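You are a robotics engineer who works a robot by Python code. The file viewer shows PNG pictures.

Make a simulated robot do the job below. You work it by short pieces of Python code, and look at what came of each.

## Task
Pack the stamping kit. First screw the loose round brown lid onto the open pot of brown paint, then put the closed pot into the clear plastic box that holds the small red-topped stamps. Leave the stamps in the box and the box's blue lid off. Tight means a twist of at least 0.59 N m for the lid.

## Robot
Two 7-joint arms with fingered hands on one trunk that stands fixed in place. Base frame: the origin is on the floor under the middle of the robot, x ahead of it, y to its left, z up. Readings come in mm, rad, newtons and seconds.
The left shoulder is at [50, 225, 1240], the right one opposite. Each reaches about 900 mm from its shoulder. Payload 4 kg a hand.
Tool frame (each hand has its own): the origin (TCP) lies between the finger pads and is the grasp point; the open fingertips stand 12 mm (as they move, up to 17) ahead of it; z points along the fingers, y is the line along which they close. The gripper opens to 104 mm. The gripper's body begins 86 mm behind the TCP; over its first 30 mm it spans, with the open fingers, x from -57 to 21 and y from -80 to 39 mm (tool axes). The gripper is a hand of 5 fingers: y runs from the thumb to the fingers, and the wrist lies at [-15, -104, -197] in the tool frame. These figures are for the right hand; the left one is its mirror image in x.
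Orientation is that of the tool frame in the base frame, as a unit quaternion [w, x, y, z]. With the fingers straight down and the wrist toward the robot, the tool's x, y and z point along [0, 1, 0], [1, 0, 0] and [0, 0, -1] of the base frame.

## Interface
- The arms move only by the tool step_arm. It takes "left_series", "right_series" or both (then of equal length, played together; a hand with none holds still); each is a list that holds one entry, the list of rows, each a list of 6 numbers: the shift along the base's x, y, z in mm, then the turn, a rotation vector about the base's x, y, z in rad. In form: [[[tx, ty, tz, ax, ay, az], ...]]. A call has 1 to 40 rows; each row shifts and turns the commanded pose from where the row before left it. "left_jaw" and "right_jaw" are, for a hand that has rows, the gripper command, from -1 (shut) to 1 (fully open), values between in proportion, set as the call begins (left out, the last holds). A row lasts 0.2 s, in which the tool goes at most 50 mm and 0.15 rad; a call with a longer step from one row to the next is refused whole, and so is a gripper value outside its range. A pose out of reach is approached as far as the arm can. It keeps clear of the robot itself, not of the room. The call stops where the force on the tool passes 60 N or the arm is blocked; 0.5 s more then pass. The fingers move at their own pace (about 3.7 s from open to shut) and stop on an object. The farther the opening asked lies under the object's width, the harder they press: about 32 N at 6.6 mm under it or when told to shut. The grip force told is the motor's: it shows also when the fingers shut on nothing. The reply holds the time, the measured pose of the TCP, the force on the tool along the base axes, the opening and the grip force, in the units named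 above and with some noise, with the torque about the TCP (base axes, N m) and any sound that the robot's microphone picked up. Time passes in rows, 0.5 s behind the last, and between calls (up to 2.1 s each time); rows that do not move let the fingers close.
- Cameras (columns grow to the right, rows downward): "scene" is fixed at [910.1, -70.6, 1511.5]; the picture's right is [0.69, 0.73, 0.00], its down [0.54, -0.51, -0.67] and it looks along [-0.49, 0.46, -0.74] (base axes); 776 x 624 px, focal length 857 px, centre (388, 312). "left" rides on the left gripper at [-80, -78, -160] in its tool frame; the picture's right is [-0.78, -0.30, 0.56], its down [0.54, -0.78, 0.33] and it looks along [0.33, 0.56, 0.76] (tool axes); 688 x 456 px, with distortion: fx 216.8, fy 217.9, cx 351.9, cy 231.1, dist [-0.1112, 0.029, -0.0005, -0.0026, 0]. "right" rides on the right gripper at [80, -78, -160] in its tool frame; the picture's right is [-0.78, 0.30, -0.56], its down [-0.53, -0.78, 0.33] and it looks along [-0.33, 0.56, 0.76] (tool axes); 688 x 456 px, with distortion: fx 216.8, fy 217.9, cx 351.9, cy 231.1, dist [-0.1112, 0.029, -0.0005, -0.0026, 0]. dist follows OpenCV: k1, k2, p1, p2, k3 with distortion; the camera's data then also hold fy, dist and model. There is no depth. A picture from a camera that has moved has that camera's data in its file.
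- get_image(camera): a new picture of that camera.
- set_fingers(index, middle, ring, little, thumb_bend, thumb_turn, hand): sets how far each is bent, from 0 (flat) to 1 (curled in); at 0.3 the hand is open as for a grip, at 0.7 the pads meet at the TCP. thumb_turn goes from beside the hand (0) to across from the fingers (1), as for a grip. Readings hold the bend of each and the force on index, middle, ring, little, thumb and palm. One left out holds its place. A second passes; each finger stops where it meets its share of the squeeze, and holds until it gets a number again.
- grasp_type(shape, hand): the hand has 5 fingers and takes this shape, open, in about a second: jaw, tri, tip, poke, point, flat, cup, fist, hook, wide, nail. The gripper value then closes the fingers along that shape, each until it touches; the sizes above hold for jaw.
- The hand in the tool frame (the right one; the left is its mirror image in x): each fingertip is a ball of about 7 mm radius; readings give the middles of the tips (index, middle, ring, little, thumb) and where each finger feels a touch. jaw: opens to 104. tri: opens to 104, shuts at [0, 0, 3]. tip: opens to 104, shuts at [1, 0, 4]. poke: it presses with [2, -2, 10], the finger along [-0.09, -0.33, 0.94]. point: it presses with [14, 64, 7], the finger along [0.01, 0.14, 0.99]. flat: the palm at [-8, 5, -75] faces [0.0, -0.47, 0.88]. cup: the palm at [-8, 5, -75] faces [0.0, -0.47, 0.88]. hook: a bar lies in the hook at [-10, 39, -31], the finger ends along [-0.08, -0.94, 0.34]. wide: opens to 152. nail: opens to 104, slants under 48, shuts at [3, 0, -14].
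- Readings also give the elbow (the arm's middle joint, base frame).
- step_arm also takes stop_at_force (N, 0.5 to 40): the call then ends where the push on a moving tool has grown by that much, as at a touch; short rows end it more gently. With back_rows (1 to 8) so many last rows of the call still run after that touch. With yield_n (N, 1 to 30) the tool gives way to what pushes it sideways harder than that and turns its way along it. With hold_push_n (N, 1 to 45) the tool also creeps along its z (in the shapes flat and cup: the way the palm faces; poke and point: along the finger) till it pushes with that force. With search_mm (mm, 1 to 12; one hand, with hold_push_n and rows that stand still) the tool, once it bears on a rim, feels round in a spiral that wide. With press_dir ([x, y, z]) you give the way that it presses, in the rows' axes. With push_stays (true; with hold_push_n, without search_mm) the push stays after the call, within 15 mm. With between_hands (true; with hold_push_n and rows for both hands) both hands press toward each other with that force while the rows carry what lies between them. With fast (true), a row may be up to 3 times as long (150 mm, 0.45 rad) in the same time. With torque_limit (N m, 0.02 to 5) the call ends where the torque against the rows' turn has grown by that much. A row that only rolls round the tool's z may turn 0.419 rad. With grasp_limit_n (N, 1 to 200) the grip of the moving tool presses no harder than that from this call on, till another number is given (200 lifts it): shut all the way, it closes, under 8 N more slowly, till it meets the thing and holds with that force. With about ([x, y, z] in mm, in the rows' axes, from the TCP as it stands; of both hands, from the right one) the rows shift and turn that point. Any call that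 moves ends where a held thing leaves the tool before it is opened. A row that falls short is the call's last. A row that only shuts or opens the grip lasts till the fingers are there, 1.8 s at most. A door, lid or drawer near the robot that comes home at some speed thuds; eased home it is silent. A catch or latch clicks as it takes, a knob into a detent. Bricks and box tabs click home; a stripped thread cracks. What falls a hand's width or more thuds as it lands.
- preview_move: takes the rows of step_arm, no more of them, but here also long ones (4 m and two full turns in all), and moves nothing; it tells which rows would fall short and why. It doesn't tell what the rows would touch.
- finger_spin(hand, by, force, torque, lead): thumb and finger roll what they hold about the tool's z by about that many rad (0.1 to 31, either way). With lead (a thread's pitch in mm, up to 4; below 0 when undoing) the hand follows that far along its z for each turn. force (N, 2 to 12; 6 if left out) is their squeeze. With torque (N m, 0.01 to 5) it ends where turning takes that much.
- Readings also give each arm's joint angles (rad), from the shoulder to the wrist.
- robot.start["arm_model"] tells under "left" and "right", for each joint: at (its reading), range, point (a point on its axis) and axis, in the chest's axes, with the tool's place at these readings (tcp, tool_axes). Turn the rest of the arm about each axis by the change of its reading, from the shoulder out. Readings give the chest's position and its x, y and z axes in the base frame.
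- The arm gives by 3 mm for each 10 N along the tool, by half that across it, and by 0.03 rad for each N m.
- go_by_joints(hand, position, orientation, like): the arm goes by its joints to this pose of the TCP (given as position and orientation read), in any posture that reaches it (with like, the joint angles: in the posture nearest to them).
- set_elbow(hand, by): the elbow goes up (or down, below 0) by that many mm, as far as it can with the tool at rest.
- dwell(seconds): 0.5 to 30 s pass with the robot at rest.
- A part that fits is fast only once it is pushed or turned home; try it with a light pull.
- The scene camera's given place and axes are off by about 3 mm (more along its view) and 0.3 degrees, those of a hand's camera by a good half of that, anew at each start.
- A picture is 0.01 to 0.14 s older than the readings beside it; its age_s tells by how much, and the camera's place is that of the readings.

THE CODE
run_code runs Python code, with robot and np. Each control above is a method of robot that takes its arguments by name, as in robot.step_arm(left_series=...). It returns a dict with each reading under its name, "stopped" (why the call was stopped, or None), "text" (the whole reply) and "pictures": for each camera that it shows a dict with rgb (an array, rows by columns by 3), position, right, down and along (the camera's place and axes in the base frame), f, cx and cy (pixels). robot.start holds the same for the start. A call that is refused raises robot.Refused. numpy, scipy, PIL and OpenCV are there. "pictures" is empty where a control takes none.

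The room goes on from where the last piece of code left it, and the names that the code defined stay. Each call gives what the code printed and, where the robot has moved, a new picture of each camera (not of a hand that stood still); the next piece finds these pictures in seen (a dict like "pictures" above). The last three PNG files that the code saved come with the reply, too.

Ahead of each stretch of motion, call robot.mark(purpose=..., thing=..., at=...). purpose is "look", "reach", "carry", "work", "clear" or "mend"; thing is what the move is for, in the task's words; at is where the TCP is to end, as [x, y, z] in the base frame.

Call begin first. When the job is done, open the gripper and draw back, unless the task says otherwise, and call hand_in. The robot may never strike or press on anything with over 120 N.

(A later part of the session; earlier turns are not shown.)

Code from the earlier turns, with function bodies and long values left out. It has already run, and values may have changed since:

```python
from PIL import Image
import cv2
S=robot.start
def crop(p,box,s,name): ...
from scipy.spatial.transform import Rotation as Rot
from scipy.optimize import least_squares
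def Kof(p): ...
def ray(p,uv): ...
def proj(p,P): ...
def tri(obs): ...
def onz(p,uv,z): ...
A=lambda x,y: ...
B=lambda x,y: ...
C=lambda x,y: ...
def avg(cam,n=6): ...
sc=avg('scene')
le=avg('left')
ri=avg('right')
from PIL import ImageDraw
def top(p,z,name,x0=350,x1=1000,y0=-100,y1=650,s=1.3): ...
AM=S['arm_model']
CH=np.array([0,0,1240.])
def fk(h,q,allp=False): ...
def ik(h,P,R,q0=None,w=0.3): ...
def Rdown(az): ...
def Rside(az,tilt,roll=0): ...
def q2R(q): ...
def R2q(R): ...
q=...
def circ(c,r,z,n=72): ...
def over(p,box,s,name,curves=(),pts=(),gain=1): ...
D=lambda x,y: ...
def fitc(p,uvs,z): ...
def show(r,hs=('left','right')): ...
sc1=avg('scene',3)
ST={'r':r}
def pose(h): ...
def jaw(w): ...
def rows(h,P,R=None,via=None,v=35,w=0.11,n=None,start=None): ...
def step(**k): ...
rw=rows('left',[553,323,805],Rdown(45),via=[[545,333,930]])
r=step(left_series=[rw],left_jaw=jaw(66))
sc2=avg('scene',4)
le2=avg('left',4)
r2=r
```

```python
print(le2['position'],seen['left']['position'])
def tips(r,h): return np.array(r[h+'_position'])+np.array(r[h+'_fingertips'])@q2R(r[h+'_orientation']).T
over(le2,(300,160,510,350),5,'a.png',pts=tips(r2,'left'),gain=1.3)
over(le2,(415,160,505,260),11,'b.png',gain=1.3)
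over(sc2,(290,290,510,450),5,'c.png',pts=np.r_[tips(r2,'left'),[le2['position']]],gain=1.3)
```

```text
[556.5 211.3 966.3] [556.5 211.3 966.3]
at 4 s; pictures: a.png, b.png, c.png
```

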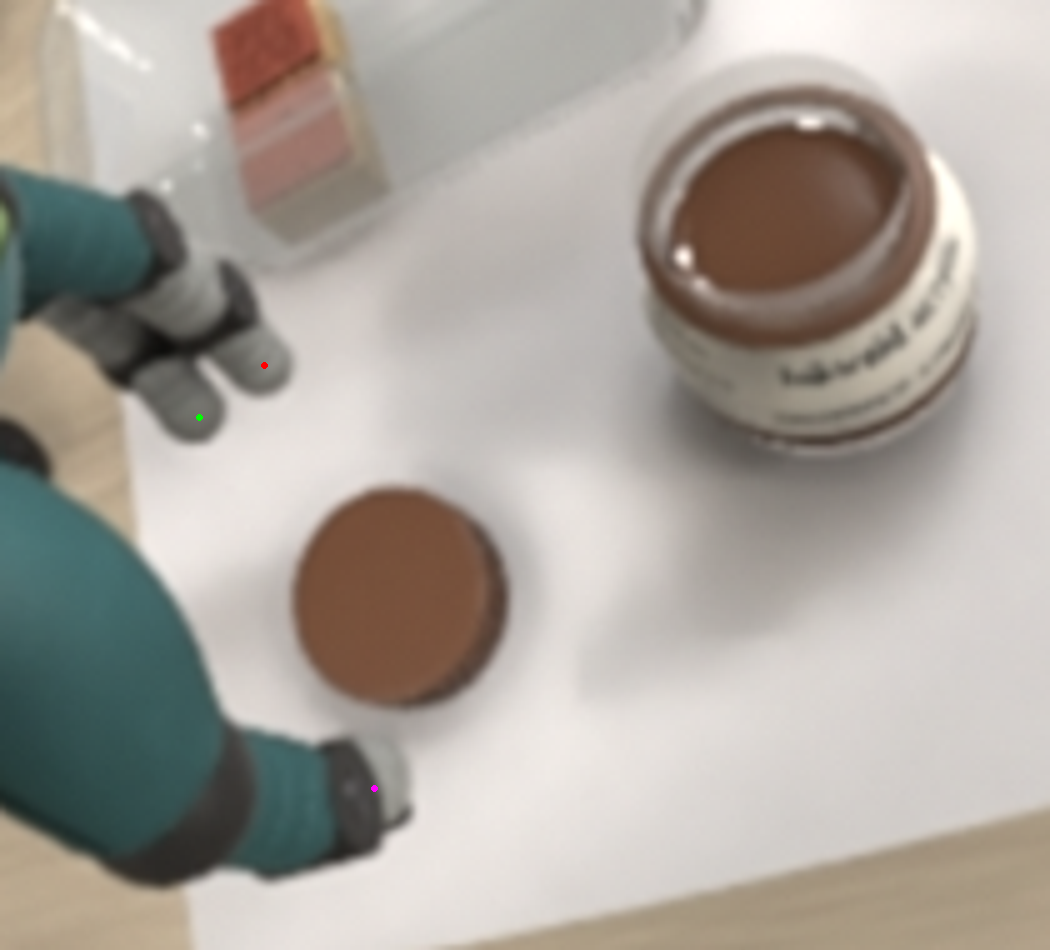

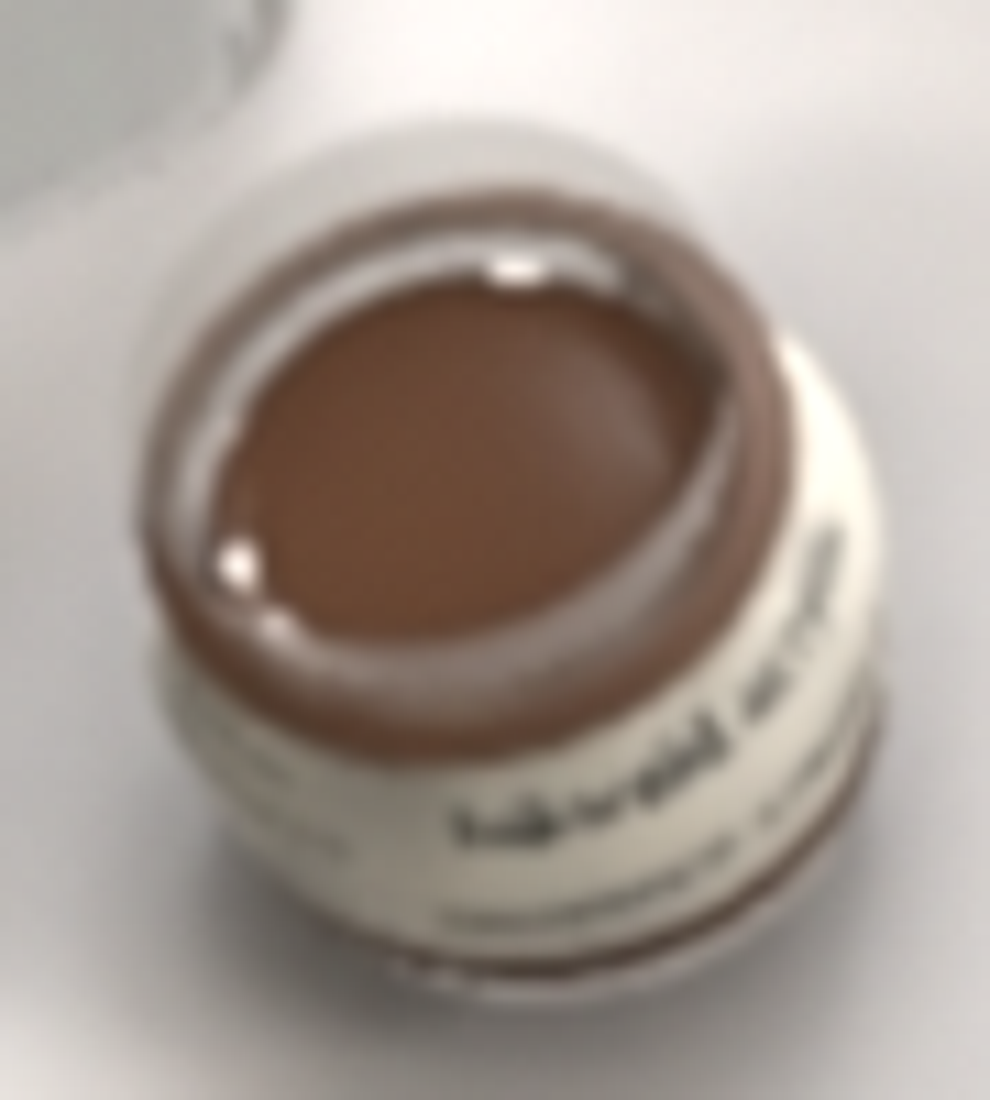

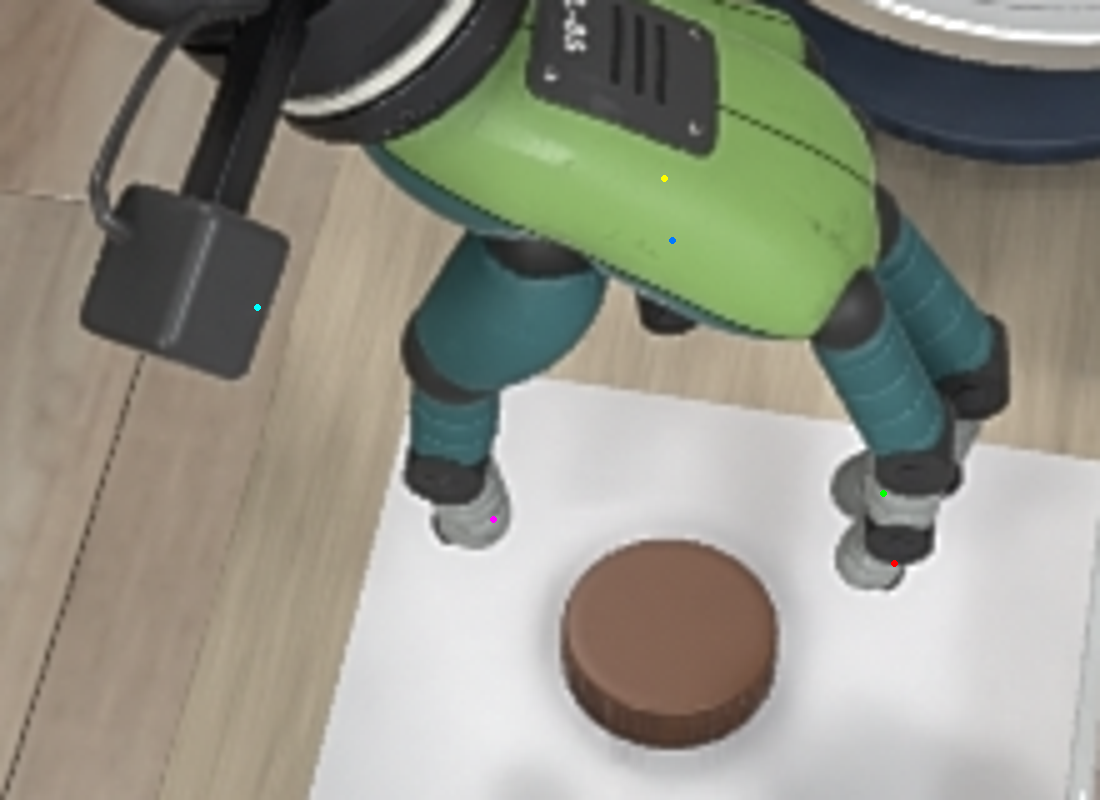

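```python
def corr(p,c):
    M=np.c_[p['right'],p['down'],p['along']];u,_,vt=np.linalg.svd(M);M=u@vt
    M2=M@Rot.from_rotvec(c[3:6]).as_matrix();q=dict(p)
    q['position']=np.array(p['position'])+M@c[:3];q['right'],q['down'],q['along']=M2.T;return q
from scipy.ndimage import map_coordinates,gaussian_filter1d
def edges(p,c,r0,r1,angs,sign=1):
    g=np.asarray(p['rgb'],float)[...,2];out=[]
    rr=np.arange(r0,r1,.1)
    for a in np.radians(angs):
        v=map_coordinates(g,[c[1]+rr*np.sin(a),c[0]+rr*np.cos(a)],order=3)
        k=np.argmax(sign*gaussian_filter1d(v,5,order=1));out.append((c[0]+rr[k]*np.cos(a),c[1]+rr[k]*np.sin(a)))
    return np.array(out)
def sil(p,uvs,c,r,z0,z1):
    # signed horizontal distance of rays from a vertical cylinder
    out=[]
    for uv in uvs:
        o,v=ray(p,uv);a=(o+v*(z0-o[2])/v[2])[:2]-c;b=(o+v*(z1-o[2])/v[2])[:2]-c
        d=b-a;t=np.clip(-a@d/max(d@d,1e-9),0,1);out.append(np.linalg.norm(a+t*d)-r)
    return np.array(out)
an=np.arange(0,360,20)
lidE=[('scene',sc,edges(sc,(423.5,418),16,27,an)),('left',le,edges(le,(508,227),10,19,an)),('right',ri,edges(ri,(188.5,156),7,17,an)),('left',le2,edges(le2,(379.5,279),17,26,an))]
E=lambda x,y:(415+x/11-.5,160+y/11-.5)
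F=lambda x,y:(300+x/5-.5,160+y/5-.5)
G=lambda x,y:(290+x/5-.5,290+y/5-.5)
rimE=[('scene',sc,[D(345,558),D(178,715),D(515,720),D(230,598),D(465,602)]),('left',le2,[E(480,115),E(620,148),E(300,165),E(165,295),E(128,400),E(700,225)]),
      ('left',le,[(515+x/14-.5,140+y/14-.5) for x,y in [(510,143),(640,182),(380,178),(695,255)]])]
rinE=[('scene',sc,[D(345,853),D(240,822),D(450,820)]),('left',le2,[E(400,645),E(540,612),E(660,505),E(712,400)])]
tp=tips(r2,'left')
known=[('scene',sc2,tp[0],G(871,556)),('scene',sc2,tp[1],G(866,488)),('scene',sc2,tp[4],G(475,514)),('left',le2,tp[0],F(262,364)),('left',le2,tp[1],F(194,411))]
free=[[('scene',sc,A(1004,338)),('left',le,B(196,510)),('right',ri,C(392,327)),('left',le2,F(211,30))],
[('scene',sc,A(997,463)),('left',le,B(262,450)),('right',ri,C(461,367))],
[('scene',sc,(374,363)),('left',le,(506,285)),('right',ri,(128,164)),('left',le2,(339.5,358))],
[('scene',sc,(757,419)),('left',le,(380,159)),('right',ri,(233.5,61))],
[('scene',sc,(683,347)),('left',le,(372,187)),('right',ri,(192,47)),('left',le2,(279.5,161))]]
def res(x):
    cc={'scene':x[0:6],'left':x[6:12],'right':x[12:18]};lc=x[18:20];lr,zt,lh=x[20:23];pc=x[23:25];pr,pz,pri=x[25:28]
    R=[x[0:3]/[3,3,5],x[3:6]/.005,x[6:9]/1.8,x[9:12]/.003,x[12:15]/1.8,x[15:18]/.003]
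    for (k,p,e),w in zip(lidE,(1,.4,.3,1)): R.append(w*sil(corr(p,cc[k]),e,lc,lr,zt,zt+lh))
    for (k,p,e),w in zip(rimE,(1,1,.4)): R.append(w*sil(corr(p,cc[k]),e,pc,pr,pz,pz))
    for k,p,e in rinE: R.append(sil(corr(p,cc[k]),e,pc,pri,pz,pz))
    R.append(sil(corr(sc,cc['scene']),[D(335,1165),D(180,1115),D(500,1095),D(110,1010)],pc,x[28],zt+1,zt+1))
    for k,p,X,uv in known: R.append((proj(corr(p,cc[k]),X)[0]-uv)/.8)
    for f in free:
        ob=[(corr(p,cc[k]),uv) for k,p,uv in f];X,_=tri(ob)
        for p,uv in ob: R.append((proj(p,X)[0]-uv)/1.)
    return np.concatenate(R)
x0=np.r_[np.zeros(18),553,323,22.7,753,13,629,257,20,813,18,27]
s=least_squares(res,x0,x_scale=np.r_[[1,1,1,.002,.002,.002]*3,np.ones(11)],diff_step=None)
sd=np.sqrt(np.diag(np.linalg.inv(s.jac.T@s.jac)))
print(s.x[:18].reshape(3,6));print(s.x[18:],sd[18:],np.sqrt(np.mean(s.fun**2)),np.abs(s.fun).max())
CC={'scene':s.x[0:6],'left':s.x[6:12],'right':s.x[12:18]};X=s.x
pc=X[23:25];zt=X[21]
cv=[circ(pc,X[25],X[26]),circ(pc,27.5,zt+3),circ(pc,27.5,zt+33),circ(pc,23.5,zt+47)]
over(corr(le2,CC['left']),(415,160,505,260),10,'a.png',cv,gain=1.3)
over(corr(sc2,CC['scene']),(390,445,475,540),10,'b.png',cv,gain=1.3)
```

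```text
[[ 1.449  0.634 -0.736 -0.     0.003  0.001]
 [ 0.502  0.976 -0.669  0.     0.002 -0.001]
 [ 0.9    1.102  0.566 -0.001  0.002 -0.001]]
[555.192 324.175  22.853 751.248  11.962 631.894 256.415  19.967 814.43   19.496  26.772] [0.527 0.805 0.316 1.46  1.415 0.562 0.765 0.56  1.567 0.629 0.714] 0.3199470824331981 0.9958856652283998
at 4 s; pictures: a.png, b.png
```

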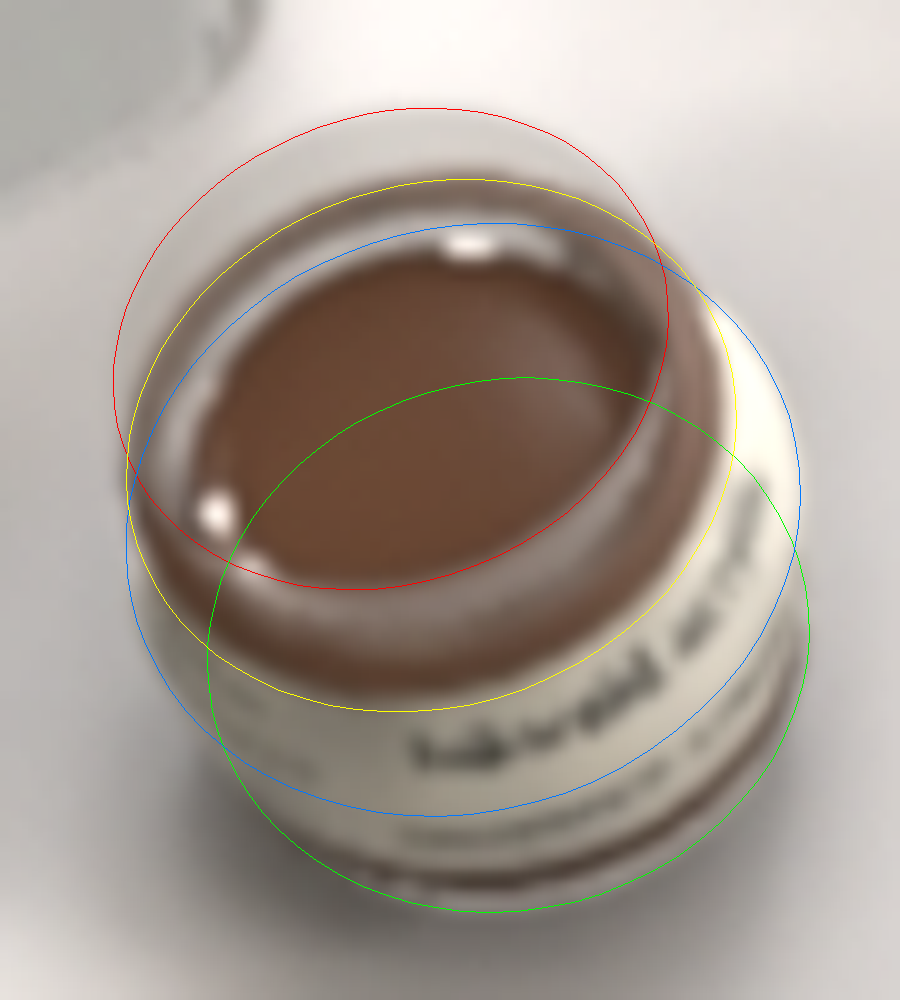

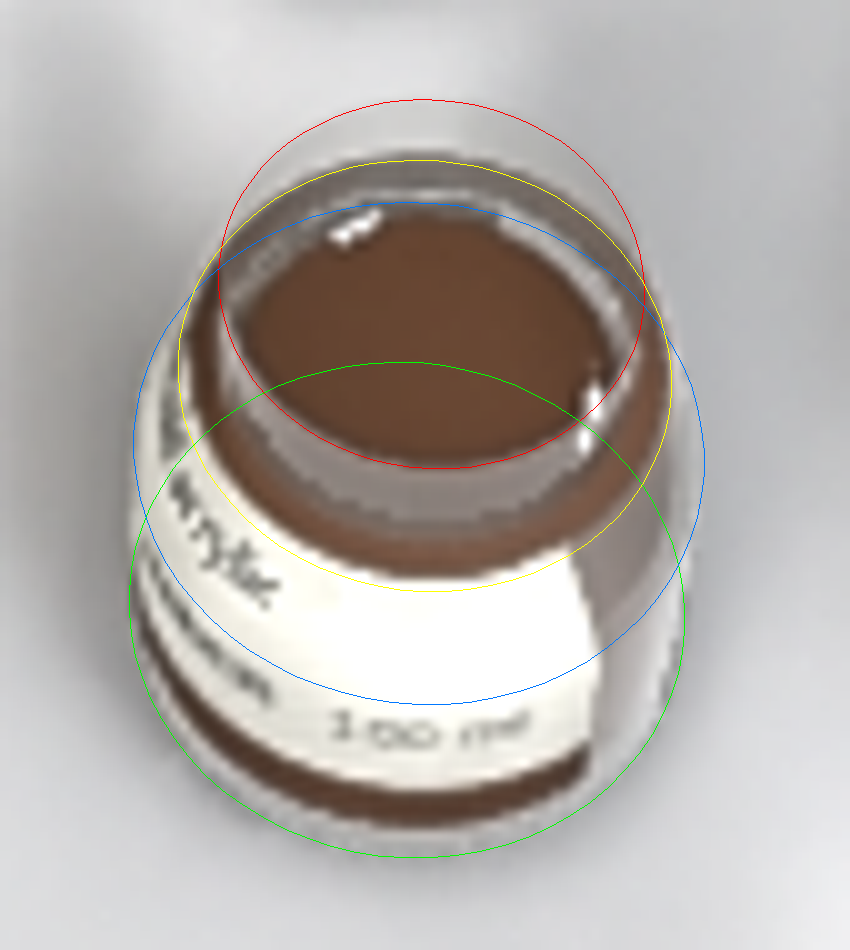

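```python
p,R=pose('left')
rw=rows('left',[555.2,324.2,767],Rdown(45),n=9)+[[0,0,-1.,0,0,0]]*5
r=step(left_series=[rw],stop_at_force=3);show(r,('left',))
sc3=corr(avg('scene',2),CC['scene']);le3=corr(avg('left',2),CC['left'])
cv=[circ(X[18:20],X[20],zt),circ(X[18:20],X[20],zt+12)]
over(le3,(300,200,420,350),6,'a.png',cv,pts=tips(r,'left'),gain=1.3)
over(sc3,(360,360,490,460),7,'b.png',cv,pts=tips(r,'left'),gain=1.3)
```

```text
t 6.9 stopped None
left_position: [553.3, 323.0, 762.2]
left_orientation: [0.0, 0.38, 0.925, 0.001]
left_contact_force: [-0.2, -0.1, 0.1]
left_wrist_torque: [0.0, 0.03, 0.02]
left_width: 64.6
left_gripper_force: 0.0
left_shape: tri
left_bend: [0.45, 0.45, 0.95, 0.96, 0.45, 0.99]
left_finger forces: [0.0, 0.1, 0.0, 0.0, 0.0, 0.0]
left_fingertips: [[-8.2, 40.8, 4.0], [9.3, 39.1, 3.8], [25.5, -6.4, -56.2], [36.9, -8.3, -61.7], [0.1, -41.3, 3.9]]
left_joint angles: [0.314, 0.501, -0.471, 1.588, -0.024, -1.426, 1.23]
left_elbow: [164.6, 386.8, 949.2]
left joints allow a turn about the tool's z of: [3.84, -2.443]
at 7 s; pictures: scene, left, a.png, b.png
```

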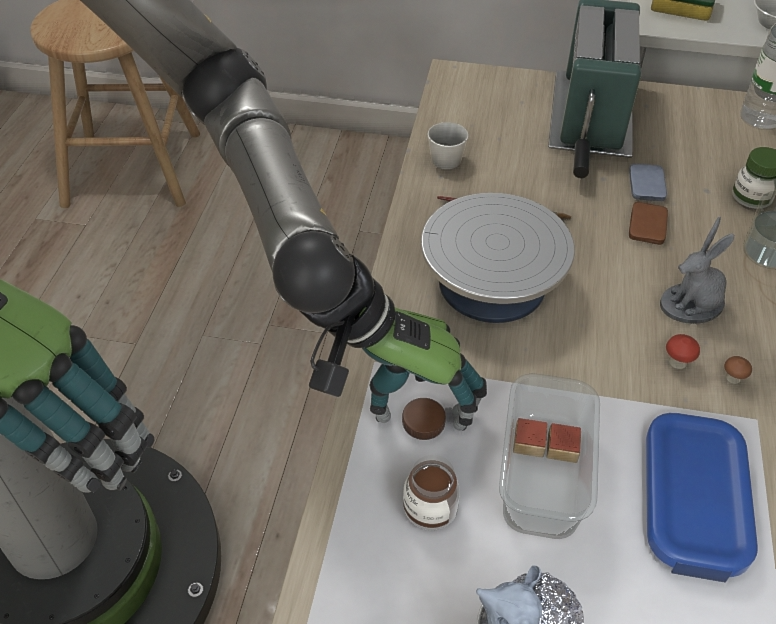

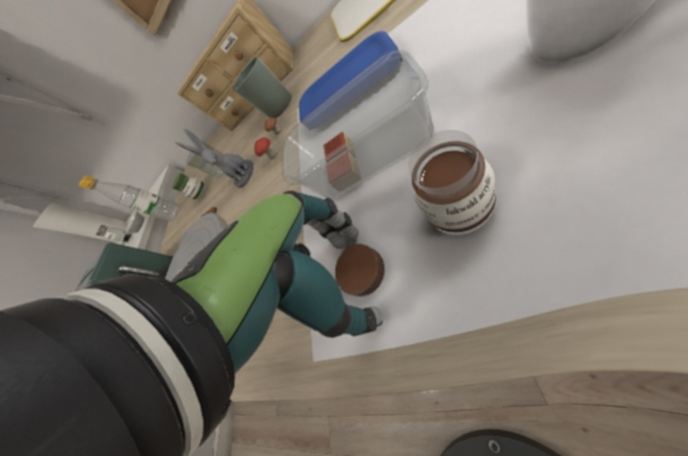

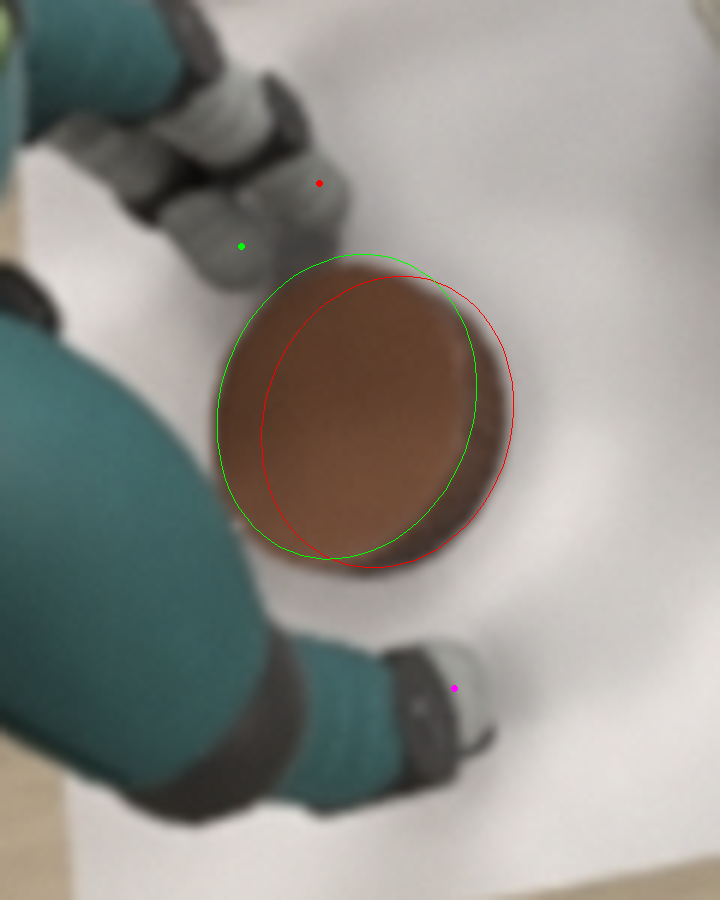

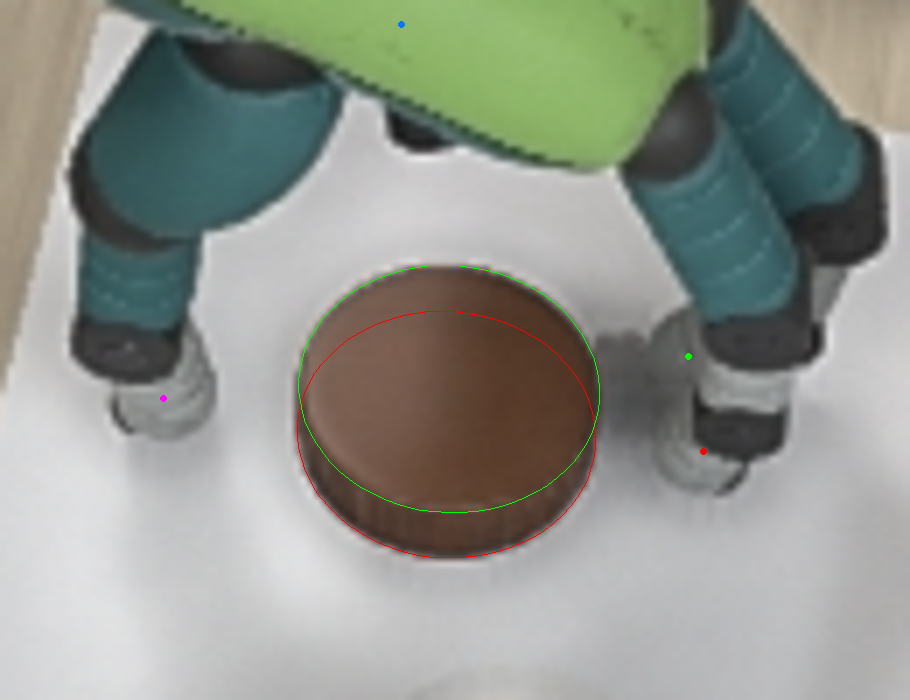

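```python
Z=[0.,0,0,0,0,0]
r=step(left_series=[[[1.0,0.5,-0.6,0,0,0]]+[Z]*6],left_jaw=-1,grasp_limit_n=20);show(r,('left',))
sc3=corr(avg('scene',2),CC['scene']);le3=corr(avg('left',2),CC['left']);r3=r
over(le3,(300,200,420,350),6,'a.png',cv,pts=tips(r,'left'),gain=1.3)
over(sc3,(360,360,490,460),7,'b.png',cv,pts=tips(r,'left'),gain=1.3)
```

```text
t 8.8 stopped None
left_position: [555.1, 324.2, 763.6]
left_orientation: [0.001, 0.382, 0.924, 0.001]
left_contact_force: [1.6, 0.2, 2.0]
left_mean force: [1.31, 1.09, 2.42]
left_wrist_torque: [0.04, -0.05, -0.02]
left_width: 41.6
left_gripper_force: 0.0
left_shape: tri
left_bend: [0.54, 0.56, 0.95, 0.96, 0.52, 1.0]
left_finger forces: [0.0, 0.4, 0.0, 0.1, 0.3, 0.0]
left_fingertips: [[-9.2, 26.9, 4.1], [7.4, 24.4, 4.0], [25.5, -6.4, -56.2], [36.9, -8.3, -61.7], [-0.3, -31.8, 2.5]]
left_touch: [-, [6.8, 19.3, 4.9], -, -, [-1.1, -24.8, 3.4]]
left_joint angles: [0.318, 0.499, -0.473, 1.581, -0.026, -1.419, 1.23]
left_elbow: [163.5, 387.2, 948.6]
left joints allow a turn about the tool's z of: [3.84, -2.443]
at 9 s; pictures: scene, left, a.png, b.png
```

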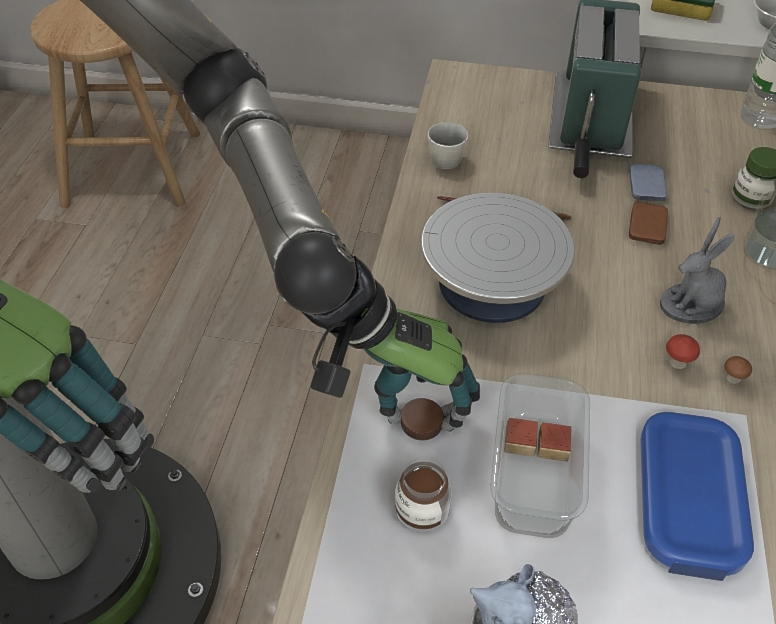

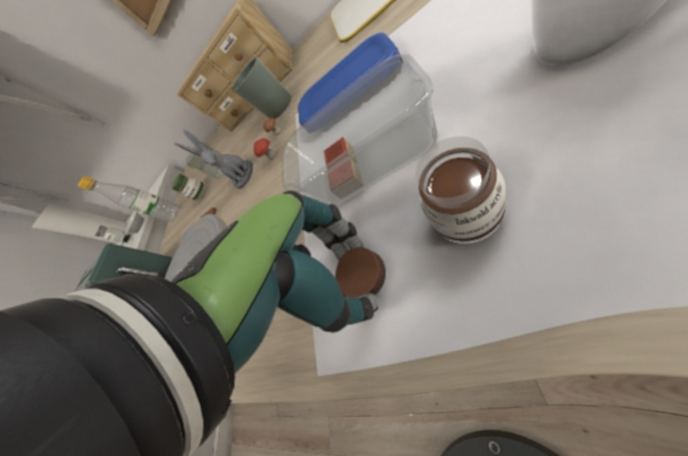

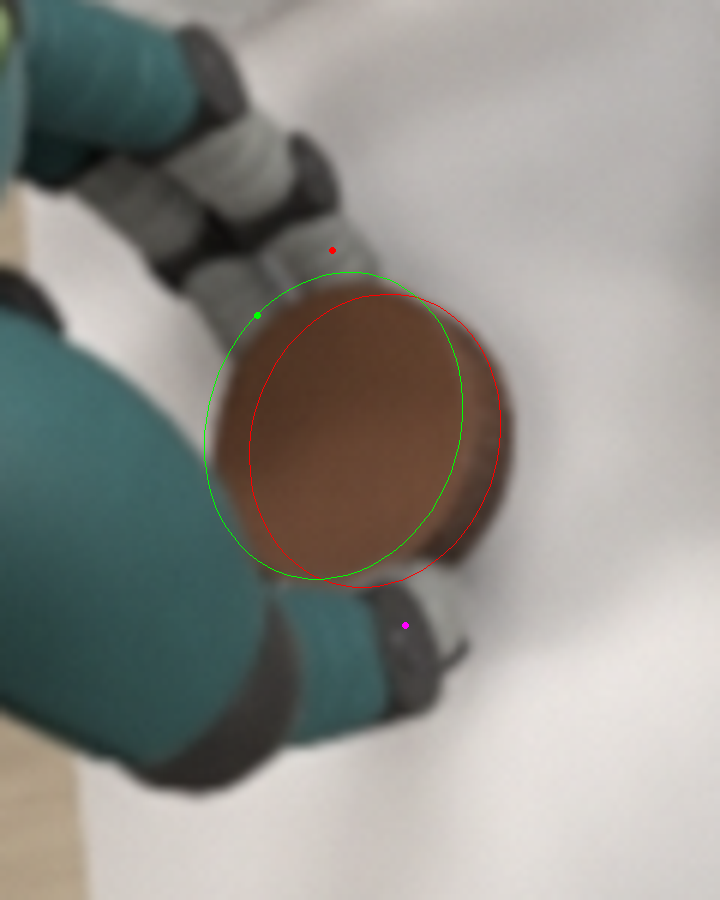

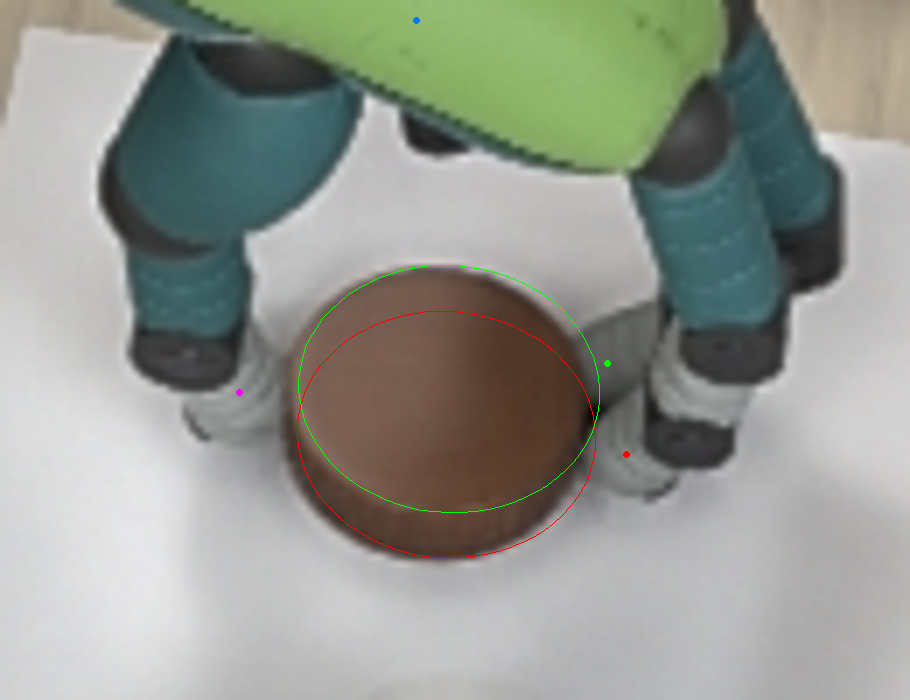

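```python
r=step(left_series=[[[0,0,2.0,0,0,0]]+[Z]*2]);show(r,('left',))
sc3=corr(avg('scene',3),CC['scene']);le3=corr(avg('left',3),CC['left']);r3=r
over(le3,(300,200,420,350),6,'a.png',cv,pts=tips(r,'left'),gain=1.3)
over(sc3,(360,360,490,460),7,'b.png',cv,pts=tips(r,'left'),gain=1.3)
```

```text
t 10.3 stopped None
left_position: [554.5, 324.1, 764.1]
left_orientation: [0.0, 0.38, 0.925, -0.001]
left_contact_force: [-0.4, 0.9, -0.4]
left_mean force: [0.21, -0.07, -0.09]
left_wrist_torque: [-0.01, 0.0, -0.01]
left_width: 33.5
left_gripper_force: 19.5
left_shape: tri
left_bend: [0.57, 0.58, 1.0, 1.0, 0.55, 1.0]
left_finger forces: [9.9, 10.3, 0.1, 0.0, 20.9, 0.0]
left_fingertips: [[-9.2, 24.0, 4.4], [9.1, 23.0, 3.7], [24.5, -5.8, -64.8], [37.3, -6.0, -69.3], [-0.9, -28.9, 3.9]]
left_touch: [[-8.1, 20.0, 3.5], [8.3, 19.1, 4.4], -, -, [-1.2, -24.2, 2.6]]
left_joint angles: [0.319, 0.497, -0.471, 1.585, -0.024, -1.426, 1.229]
left_elbow: [164.6, 383.1, 948.8]
left joints allow a turn about the tool's z of: [3.84, -2.443]
at 10 s; pictures: scene, left, a.png, b.png
```

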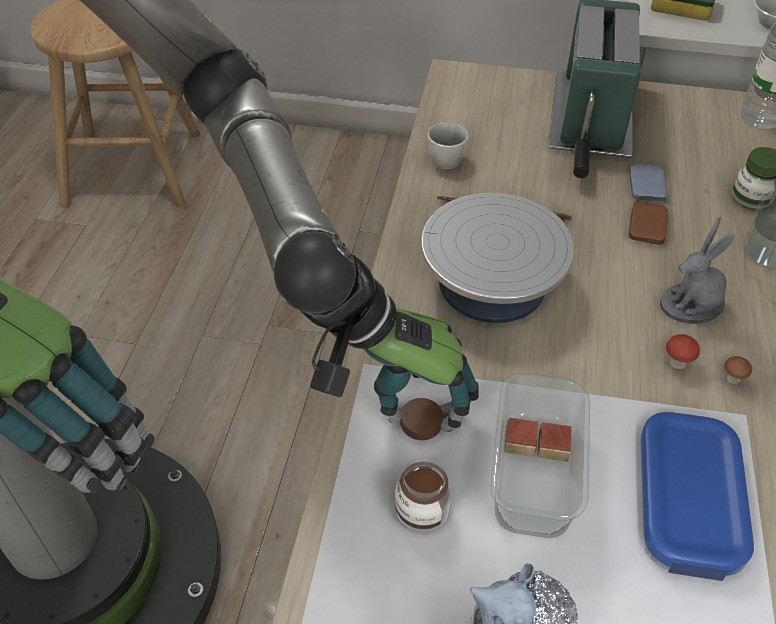

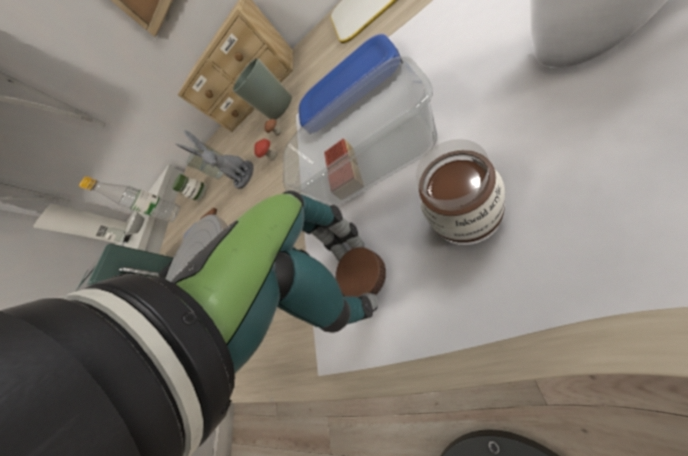

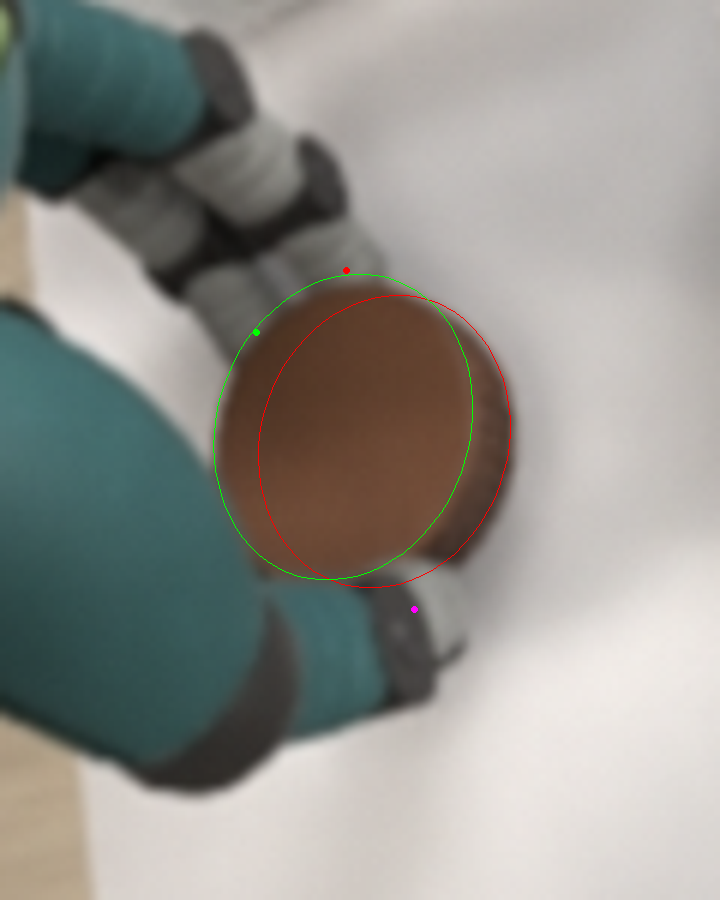

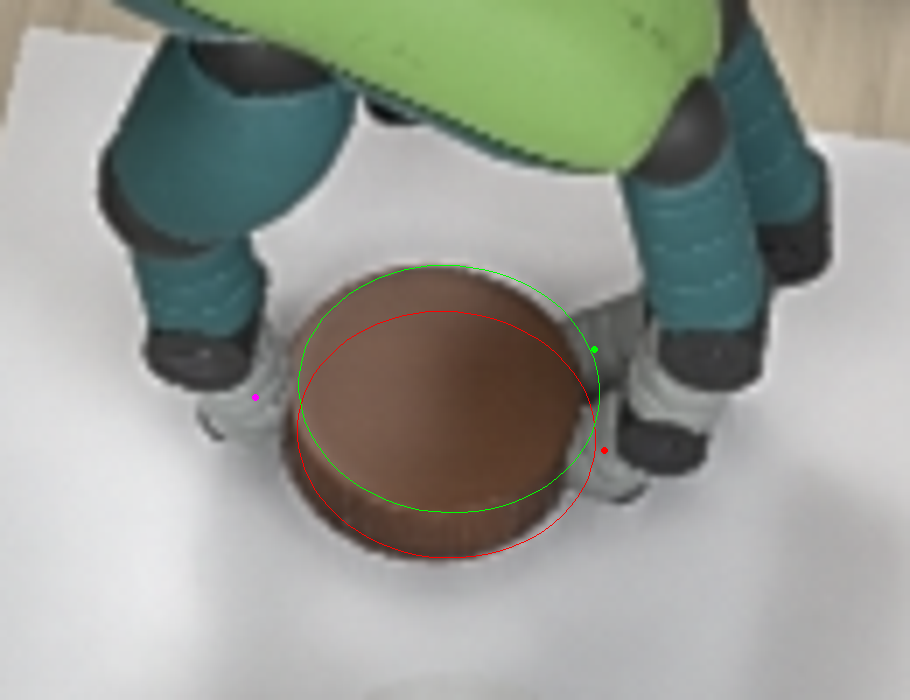

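```python
Hs=lambda x,y:(360+x/7-.5,360+y/7-.5)
Hl=lambda x,y:(300+x/6-.5,200+y/6-.5)
p,R=pose('left')
for n,a,b in [('iPIP',(712,350),(205,85)),('iDIP',(662,440),(305,180)),('tIP',(200,345),(390,640)),('tMCP',(172,200),(195,690))]:
    Xx,e=tri([(sc3,Hs(*a)),(le3,Hl(*b))]);print(n,R.T@(Xx-p),e)
Xx,e=tri([(sc3,Hs(675,128)),(le3,(293,207))]);print('iMCP',R.T@(Xx-p),e)
def shift(pa,pb,box):
    a=np.asarray(pa['rgb'],np.float32)[box[1]:box[3],box[0]:box[2],2];b=np.asarray(pb['rgb'],np.float32)[box[1]-25:box[3]+25,box[0]-25:box[2]+25,2]
    a=cv2.resize(a,None,fx=5,fy=5,interpolation=cv2.INTER_CUBIC);b=cv2.resize(b,None,fx=5,fy=5,interpolation=cv2.INTER_CUBIC)
    m=cv2.matchTemplate(b,a,cv2.TM_CCOEFF_NORMED);_,v,_,l=cv2.minMaxLoc(m);return np.array(l)/5-25,v
d,v=shift(sc2,sc3,(402,452,462,505));print(d,v)
pc2=onz(sc3,proj(sc3,[*pc,799])[0]+d,799)[:2];print(pc2)
potc=lambda c,dz=0:[circ(c,20,814.4+dz),circ(c,27.5,zt+3+dz),circ(c,27.3,zt+33+dz),circ(c,23,zt+49+dz)]
over(le3,(405,130,520,255),8,'a.png',potc(pc2),gain=1.3)
over(sc3,(380,445,465,540),10,'b.png',potc(pc2),gain=1.3)
over(le3,(150,160,420,380),4,'c.png',gain=1.5)
```

```text
iPIP [-16.734  37.588 -33.899] [0.9, 0.9]
iDIP [-15.412  32.02   -9.537] [1.1, 1.1]
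tIP [ -6.584 -37.317 -17.28 ] [0.1, 0.1]
tMCP [  0.432 -41.481 -46.059] [1.4, 1.4]
iMCP [ -7.494  29.898 -73.135] [0.1, 0.1]
[-8.4  1.4] 0.973877489566803
[627.459 249.542]
at 10 s; pictures: a.png, b.png, c.png
```

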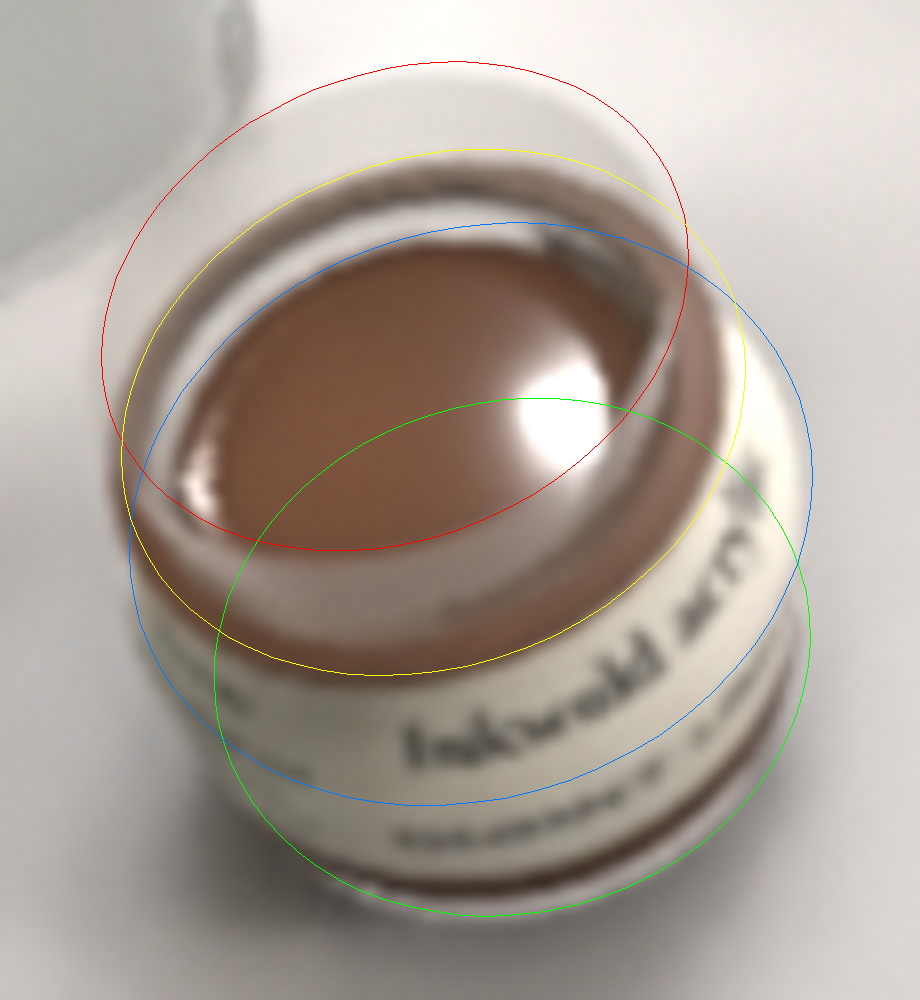

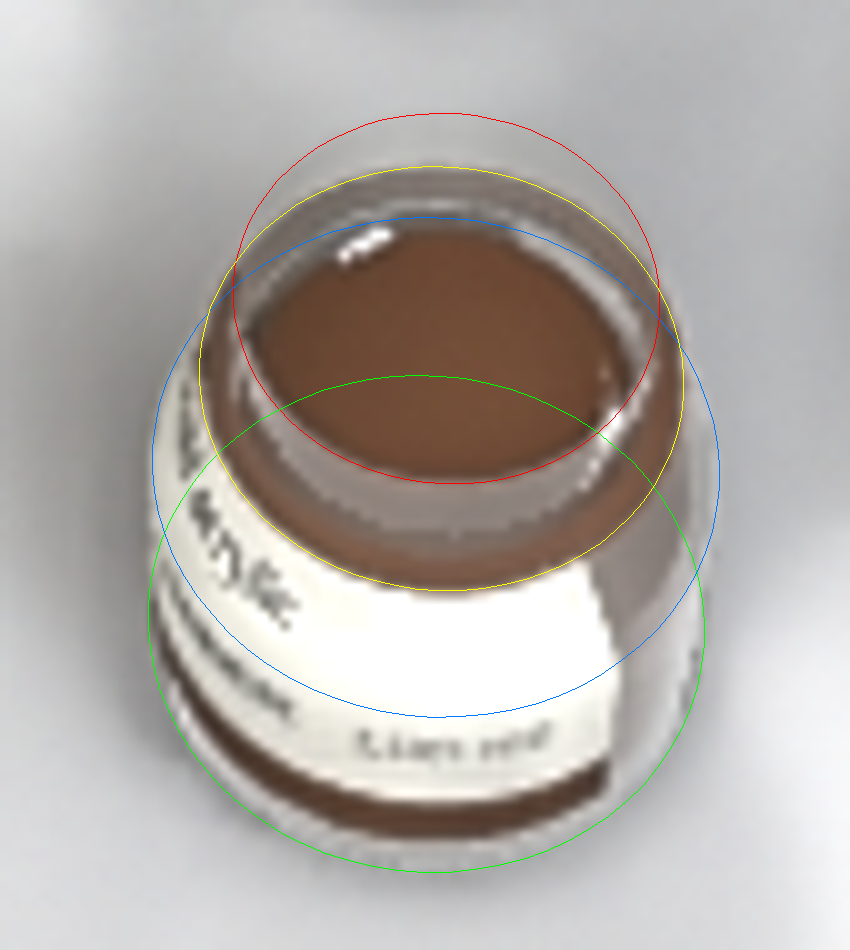

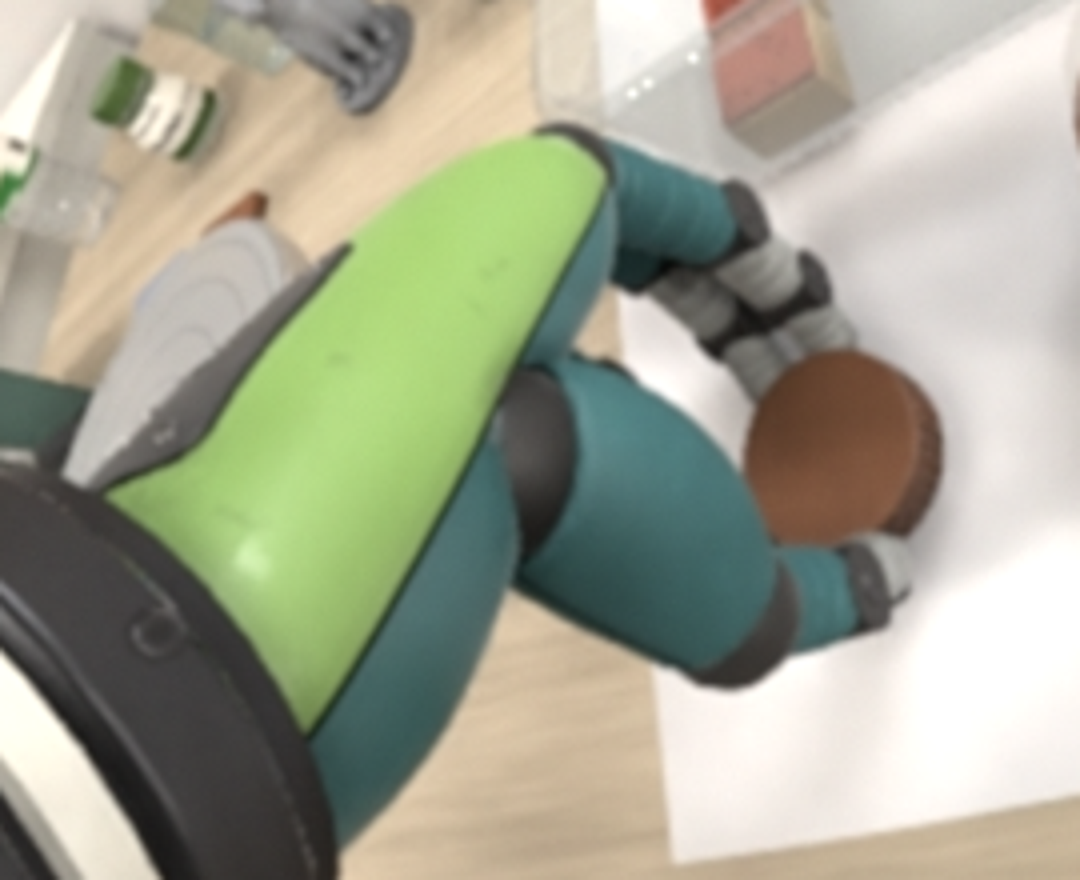

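```python
def handmodel(h,hf,ht=None):
    ht=hf if ht is None else ht
    ch={'idx':[(9,hf,4,7),(10,hf+7-.2*(hf-24),-10,8.5),(11,24+.6*hf,-35,10),(12,25,-75,12)],
        'mid':[(-9,hf,4,7),(-9,hf+12-.2*(hf-24),-11,8.5),(-9,32+.57*hf,-38,10),(-9,28,-76,12)],
        'thb':[(0,-ht,4,7.5),(0,-ht-8+.25*(ht-29),-17,10),(0,-41-.35*(ht-29),-46,12),(0,-25,-90,16)],
        'rng':[(-29,25,-77,11),(-28,22,-36,10),(-26,-3,-40,8.5),(-25,-6,-60,7)],
        'lit':[(-47,18,-82,11),(-43,15,-46,9.5),(-39,-5,-47,8),(-37,-7,-64,7)],
        'palm1':[(10,22,-78,13),(4,-40,-122,17)],'palm2':[(-45,16,-84,13),(-35,-40,-122,17)],'palm3':[(-17,22,-80,14),(-15,-40,-122,18)],
        'wr':[(-15,-58,-148,38),(-15,-104,-197,42)],'cam':[(84,-85,-170,20),(84,-85,-171,20)],'stalk':[(80,-85,-170,7),(15,-75,-165,7)]}
    P=[];N=[]
    for k,c in ch.items():
        c=np.array(c,float)
        for a,b in zip(c[:-1],c[1:]):
            for t in np.linspace(0,1,8): P.append(a+(b-a)*t);N.append(k)
    P=np.array(P)
    if h=='left': P[:,0]*=-1
    return P,N
def world(h,p,R,hf,ht=None,q=None):
    P,N=handmodel(h,hf,ht);W=np.c_[P[:,:3]@R.T+p,P[:,3]]
    if q is not None:
        J=fk(h,q,True)[2];F=np.array([np.r_[J[3]+(J[5]-J[3])*t,42] for t in np.linspace(0,1,15)]);W=np.r_[W,F];N=N+['fore']*15
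    return W,N
def gap(a,b):
    Dm=np.linalg.norm(a[0][:,None,:3]-b[0][None,:,:3],axis=2)-a[0][:,None,3]-b[0][None,:,3]
    i,j=np.unravel_index(Dm.argmin(),Dm.shape);return round(float(Dm[i,j]),0),a[1][i],b[1][j]
PC=np.array([627.,249.5])
for tilt,az,roll,hz in [(22,75,3,32),(25,75,3,30),(28,75,3,28),(32,72,3,27)]:
    RR=Rside(az,tilt,roll);pr=np.r_[PC,752+hz]-np.r_[(RR@[0,0,4])[:2],0]
    qr,e=ik('right',pr,RR,[.7,-.3,-1,.6,.5,-.2,.8]);Wr=world('right',pr,RR,32,q=qr)
    low=Wr[0][:,2]-Wr[0][:,3]-752
    print(tilt,az,roll,hz,qr,round(e,1),'low',round(low.min(),1),Wr[1][low.argmin()],'tipz',(np.array([[9,32,4],[-9,32,4],[0,-34,4]])@RR.T)[:,2]+hz)
    out=[];q=None
    for ph in range(110,-101,-15):
        q,e=ik('left',np.r_[PC,817],Rdown(ph),q)
        out.append((ph,gap(world('left',np.r_[PC,817],Rdown(ph),32,36,q=q),Wr)))
    print(out)
```

```text
22 75 3 32 [ 0.555 -0.351 -0.61   0.568  0.59   0.1    0.783] 0.0 low 0.7 lit tipz [40.512 23.845 28.724]
[(110, (1.0, 'thb', 'idx')), (95, (4.0, 'thb', 'idx')), (80, (11.0, 'thb', 'idx')), (65, (19.0, 'thb', 'palm1')), (50, (13.0, 'thb', 'thb')), (35, (8.0, 'thb', 'thb')), (20, (7.0, 'thb', 'thb')), (5, (3.0, 'idx', 'idx')), (-10, (-1.0, 'idx', 'idx')), (-25, (-2.0, 'idx', 'idx')), (-40, (-1.0, 'mid', 'idx')), (-55, (-2.0, 'mid', 'idx')), (-70, (-0.0, 'mid', 'idx')), (-85, (0.0, 'mid', 'idx')), (-100, (4.0, 'mid', 'idx'))]
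25 75 3 30 [ 0.521 -0.395 -0.451  0.603  0.457  0.022  0.713] 0.0 low 1.8 lit tipz [38.132 21.841 26.532]
[(110, (-0.0, 'thb', 'idx')), (95, (3.0, 'thb', 'idx')), (80, (9.0, 'thb', 'idx')), (65, (16.0, 'thb', 'palm1')), (50, (13.0, 'thb', 'thb')), (35, (9.0, 'thb', 'thb')), (20, (7.0, 'thb', 'thb')), (5, (4.0, 'idx', 'idx')), (-10, (0.0, 'idx', 'idx')), (-25, (-2.0, 'idx', 'idx')), (-40, (0.0, 'mid', 'idx')), (-55, (-2.0, 'mid', 'idx')), (-70, (-1.0, 'mid', 'idx')), (-85, (-1.0, 'mid', 'idx')), (-100, (3.0, 'mid', 'idx'))]
28 75 3 28 [ 0.684 -0.242 -1.13   0.629  2.139  0.256 -0.271] 0.0 low 2.9 lit tipz [35.735 19.864 24.345]
[(110, (-2.0, 'thb', 'idx')), (95, (2.0, 'thb', 'idx')), (80, (7.0, 'thb', 'idx')), (65, (14.0, 'thb', 'palm1')), (50, (12.0, 'thb', 'thb')), (35, (9.0, 'thb', 'thb')), (20, (7.0, 'thb', 'thb')), (5, (5.0, 'idx', 'idx')), (-10, (1.0, 'idx', 'idx')), (-25, (-1.0, 'idx', 'idx')), (-40, (0.0, 'idx', 'idx')), (-55, (-1.0, 'mid', 'idx')), (-70, (-2.0, 'mid', 'idx')), (-85, (-2.0, 'mid', 'idx')), (-100, (1.0, 'mid', 'idx'))]
32 72 3 27 [ 0.511 -0.401 -0.52   0.669 -0.819 -0.194  1.981] 0.0 low 6.2 lit tipz [34.18  18.936 23.104]
[(110, (-4.0, 'thb', 'idx')), (95, (-2.0, 'thb', 'idx')), (80, (3.0, 'thb', 'idx')), (65, (9.0, 'thb', 'palm1')), (50, (11.0, 'thb', 'thb')), (35, (8.0, 'thb', 'thb')), (20, (6.0, 'thb', 'thb')), (5, (6.0, 'idx', 'idx')), (-10, (1.0, 'idx', 'idx')), (-25, (-2.0, 'idx', 'idx')), (-40, (-2.0, 'idx', 'idx')), (-55, (-2.0, 'idx', 'idx')), (-70, (-4.0, 'mid', 'idx')), (-85, (-6.0, 'mid', 'idx')), (-100, (-3.0, 'mid', 'idx'))]
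at 10 s; pictures: none, as the robot has not moved
```

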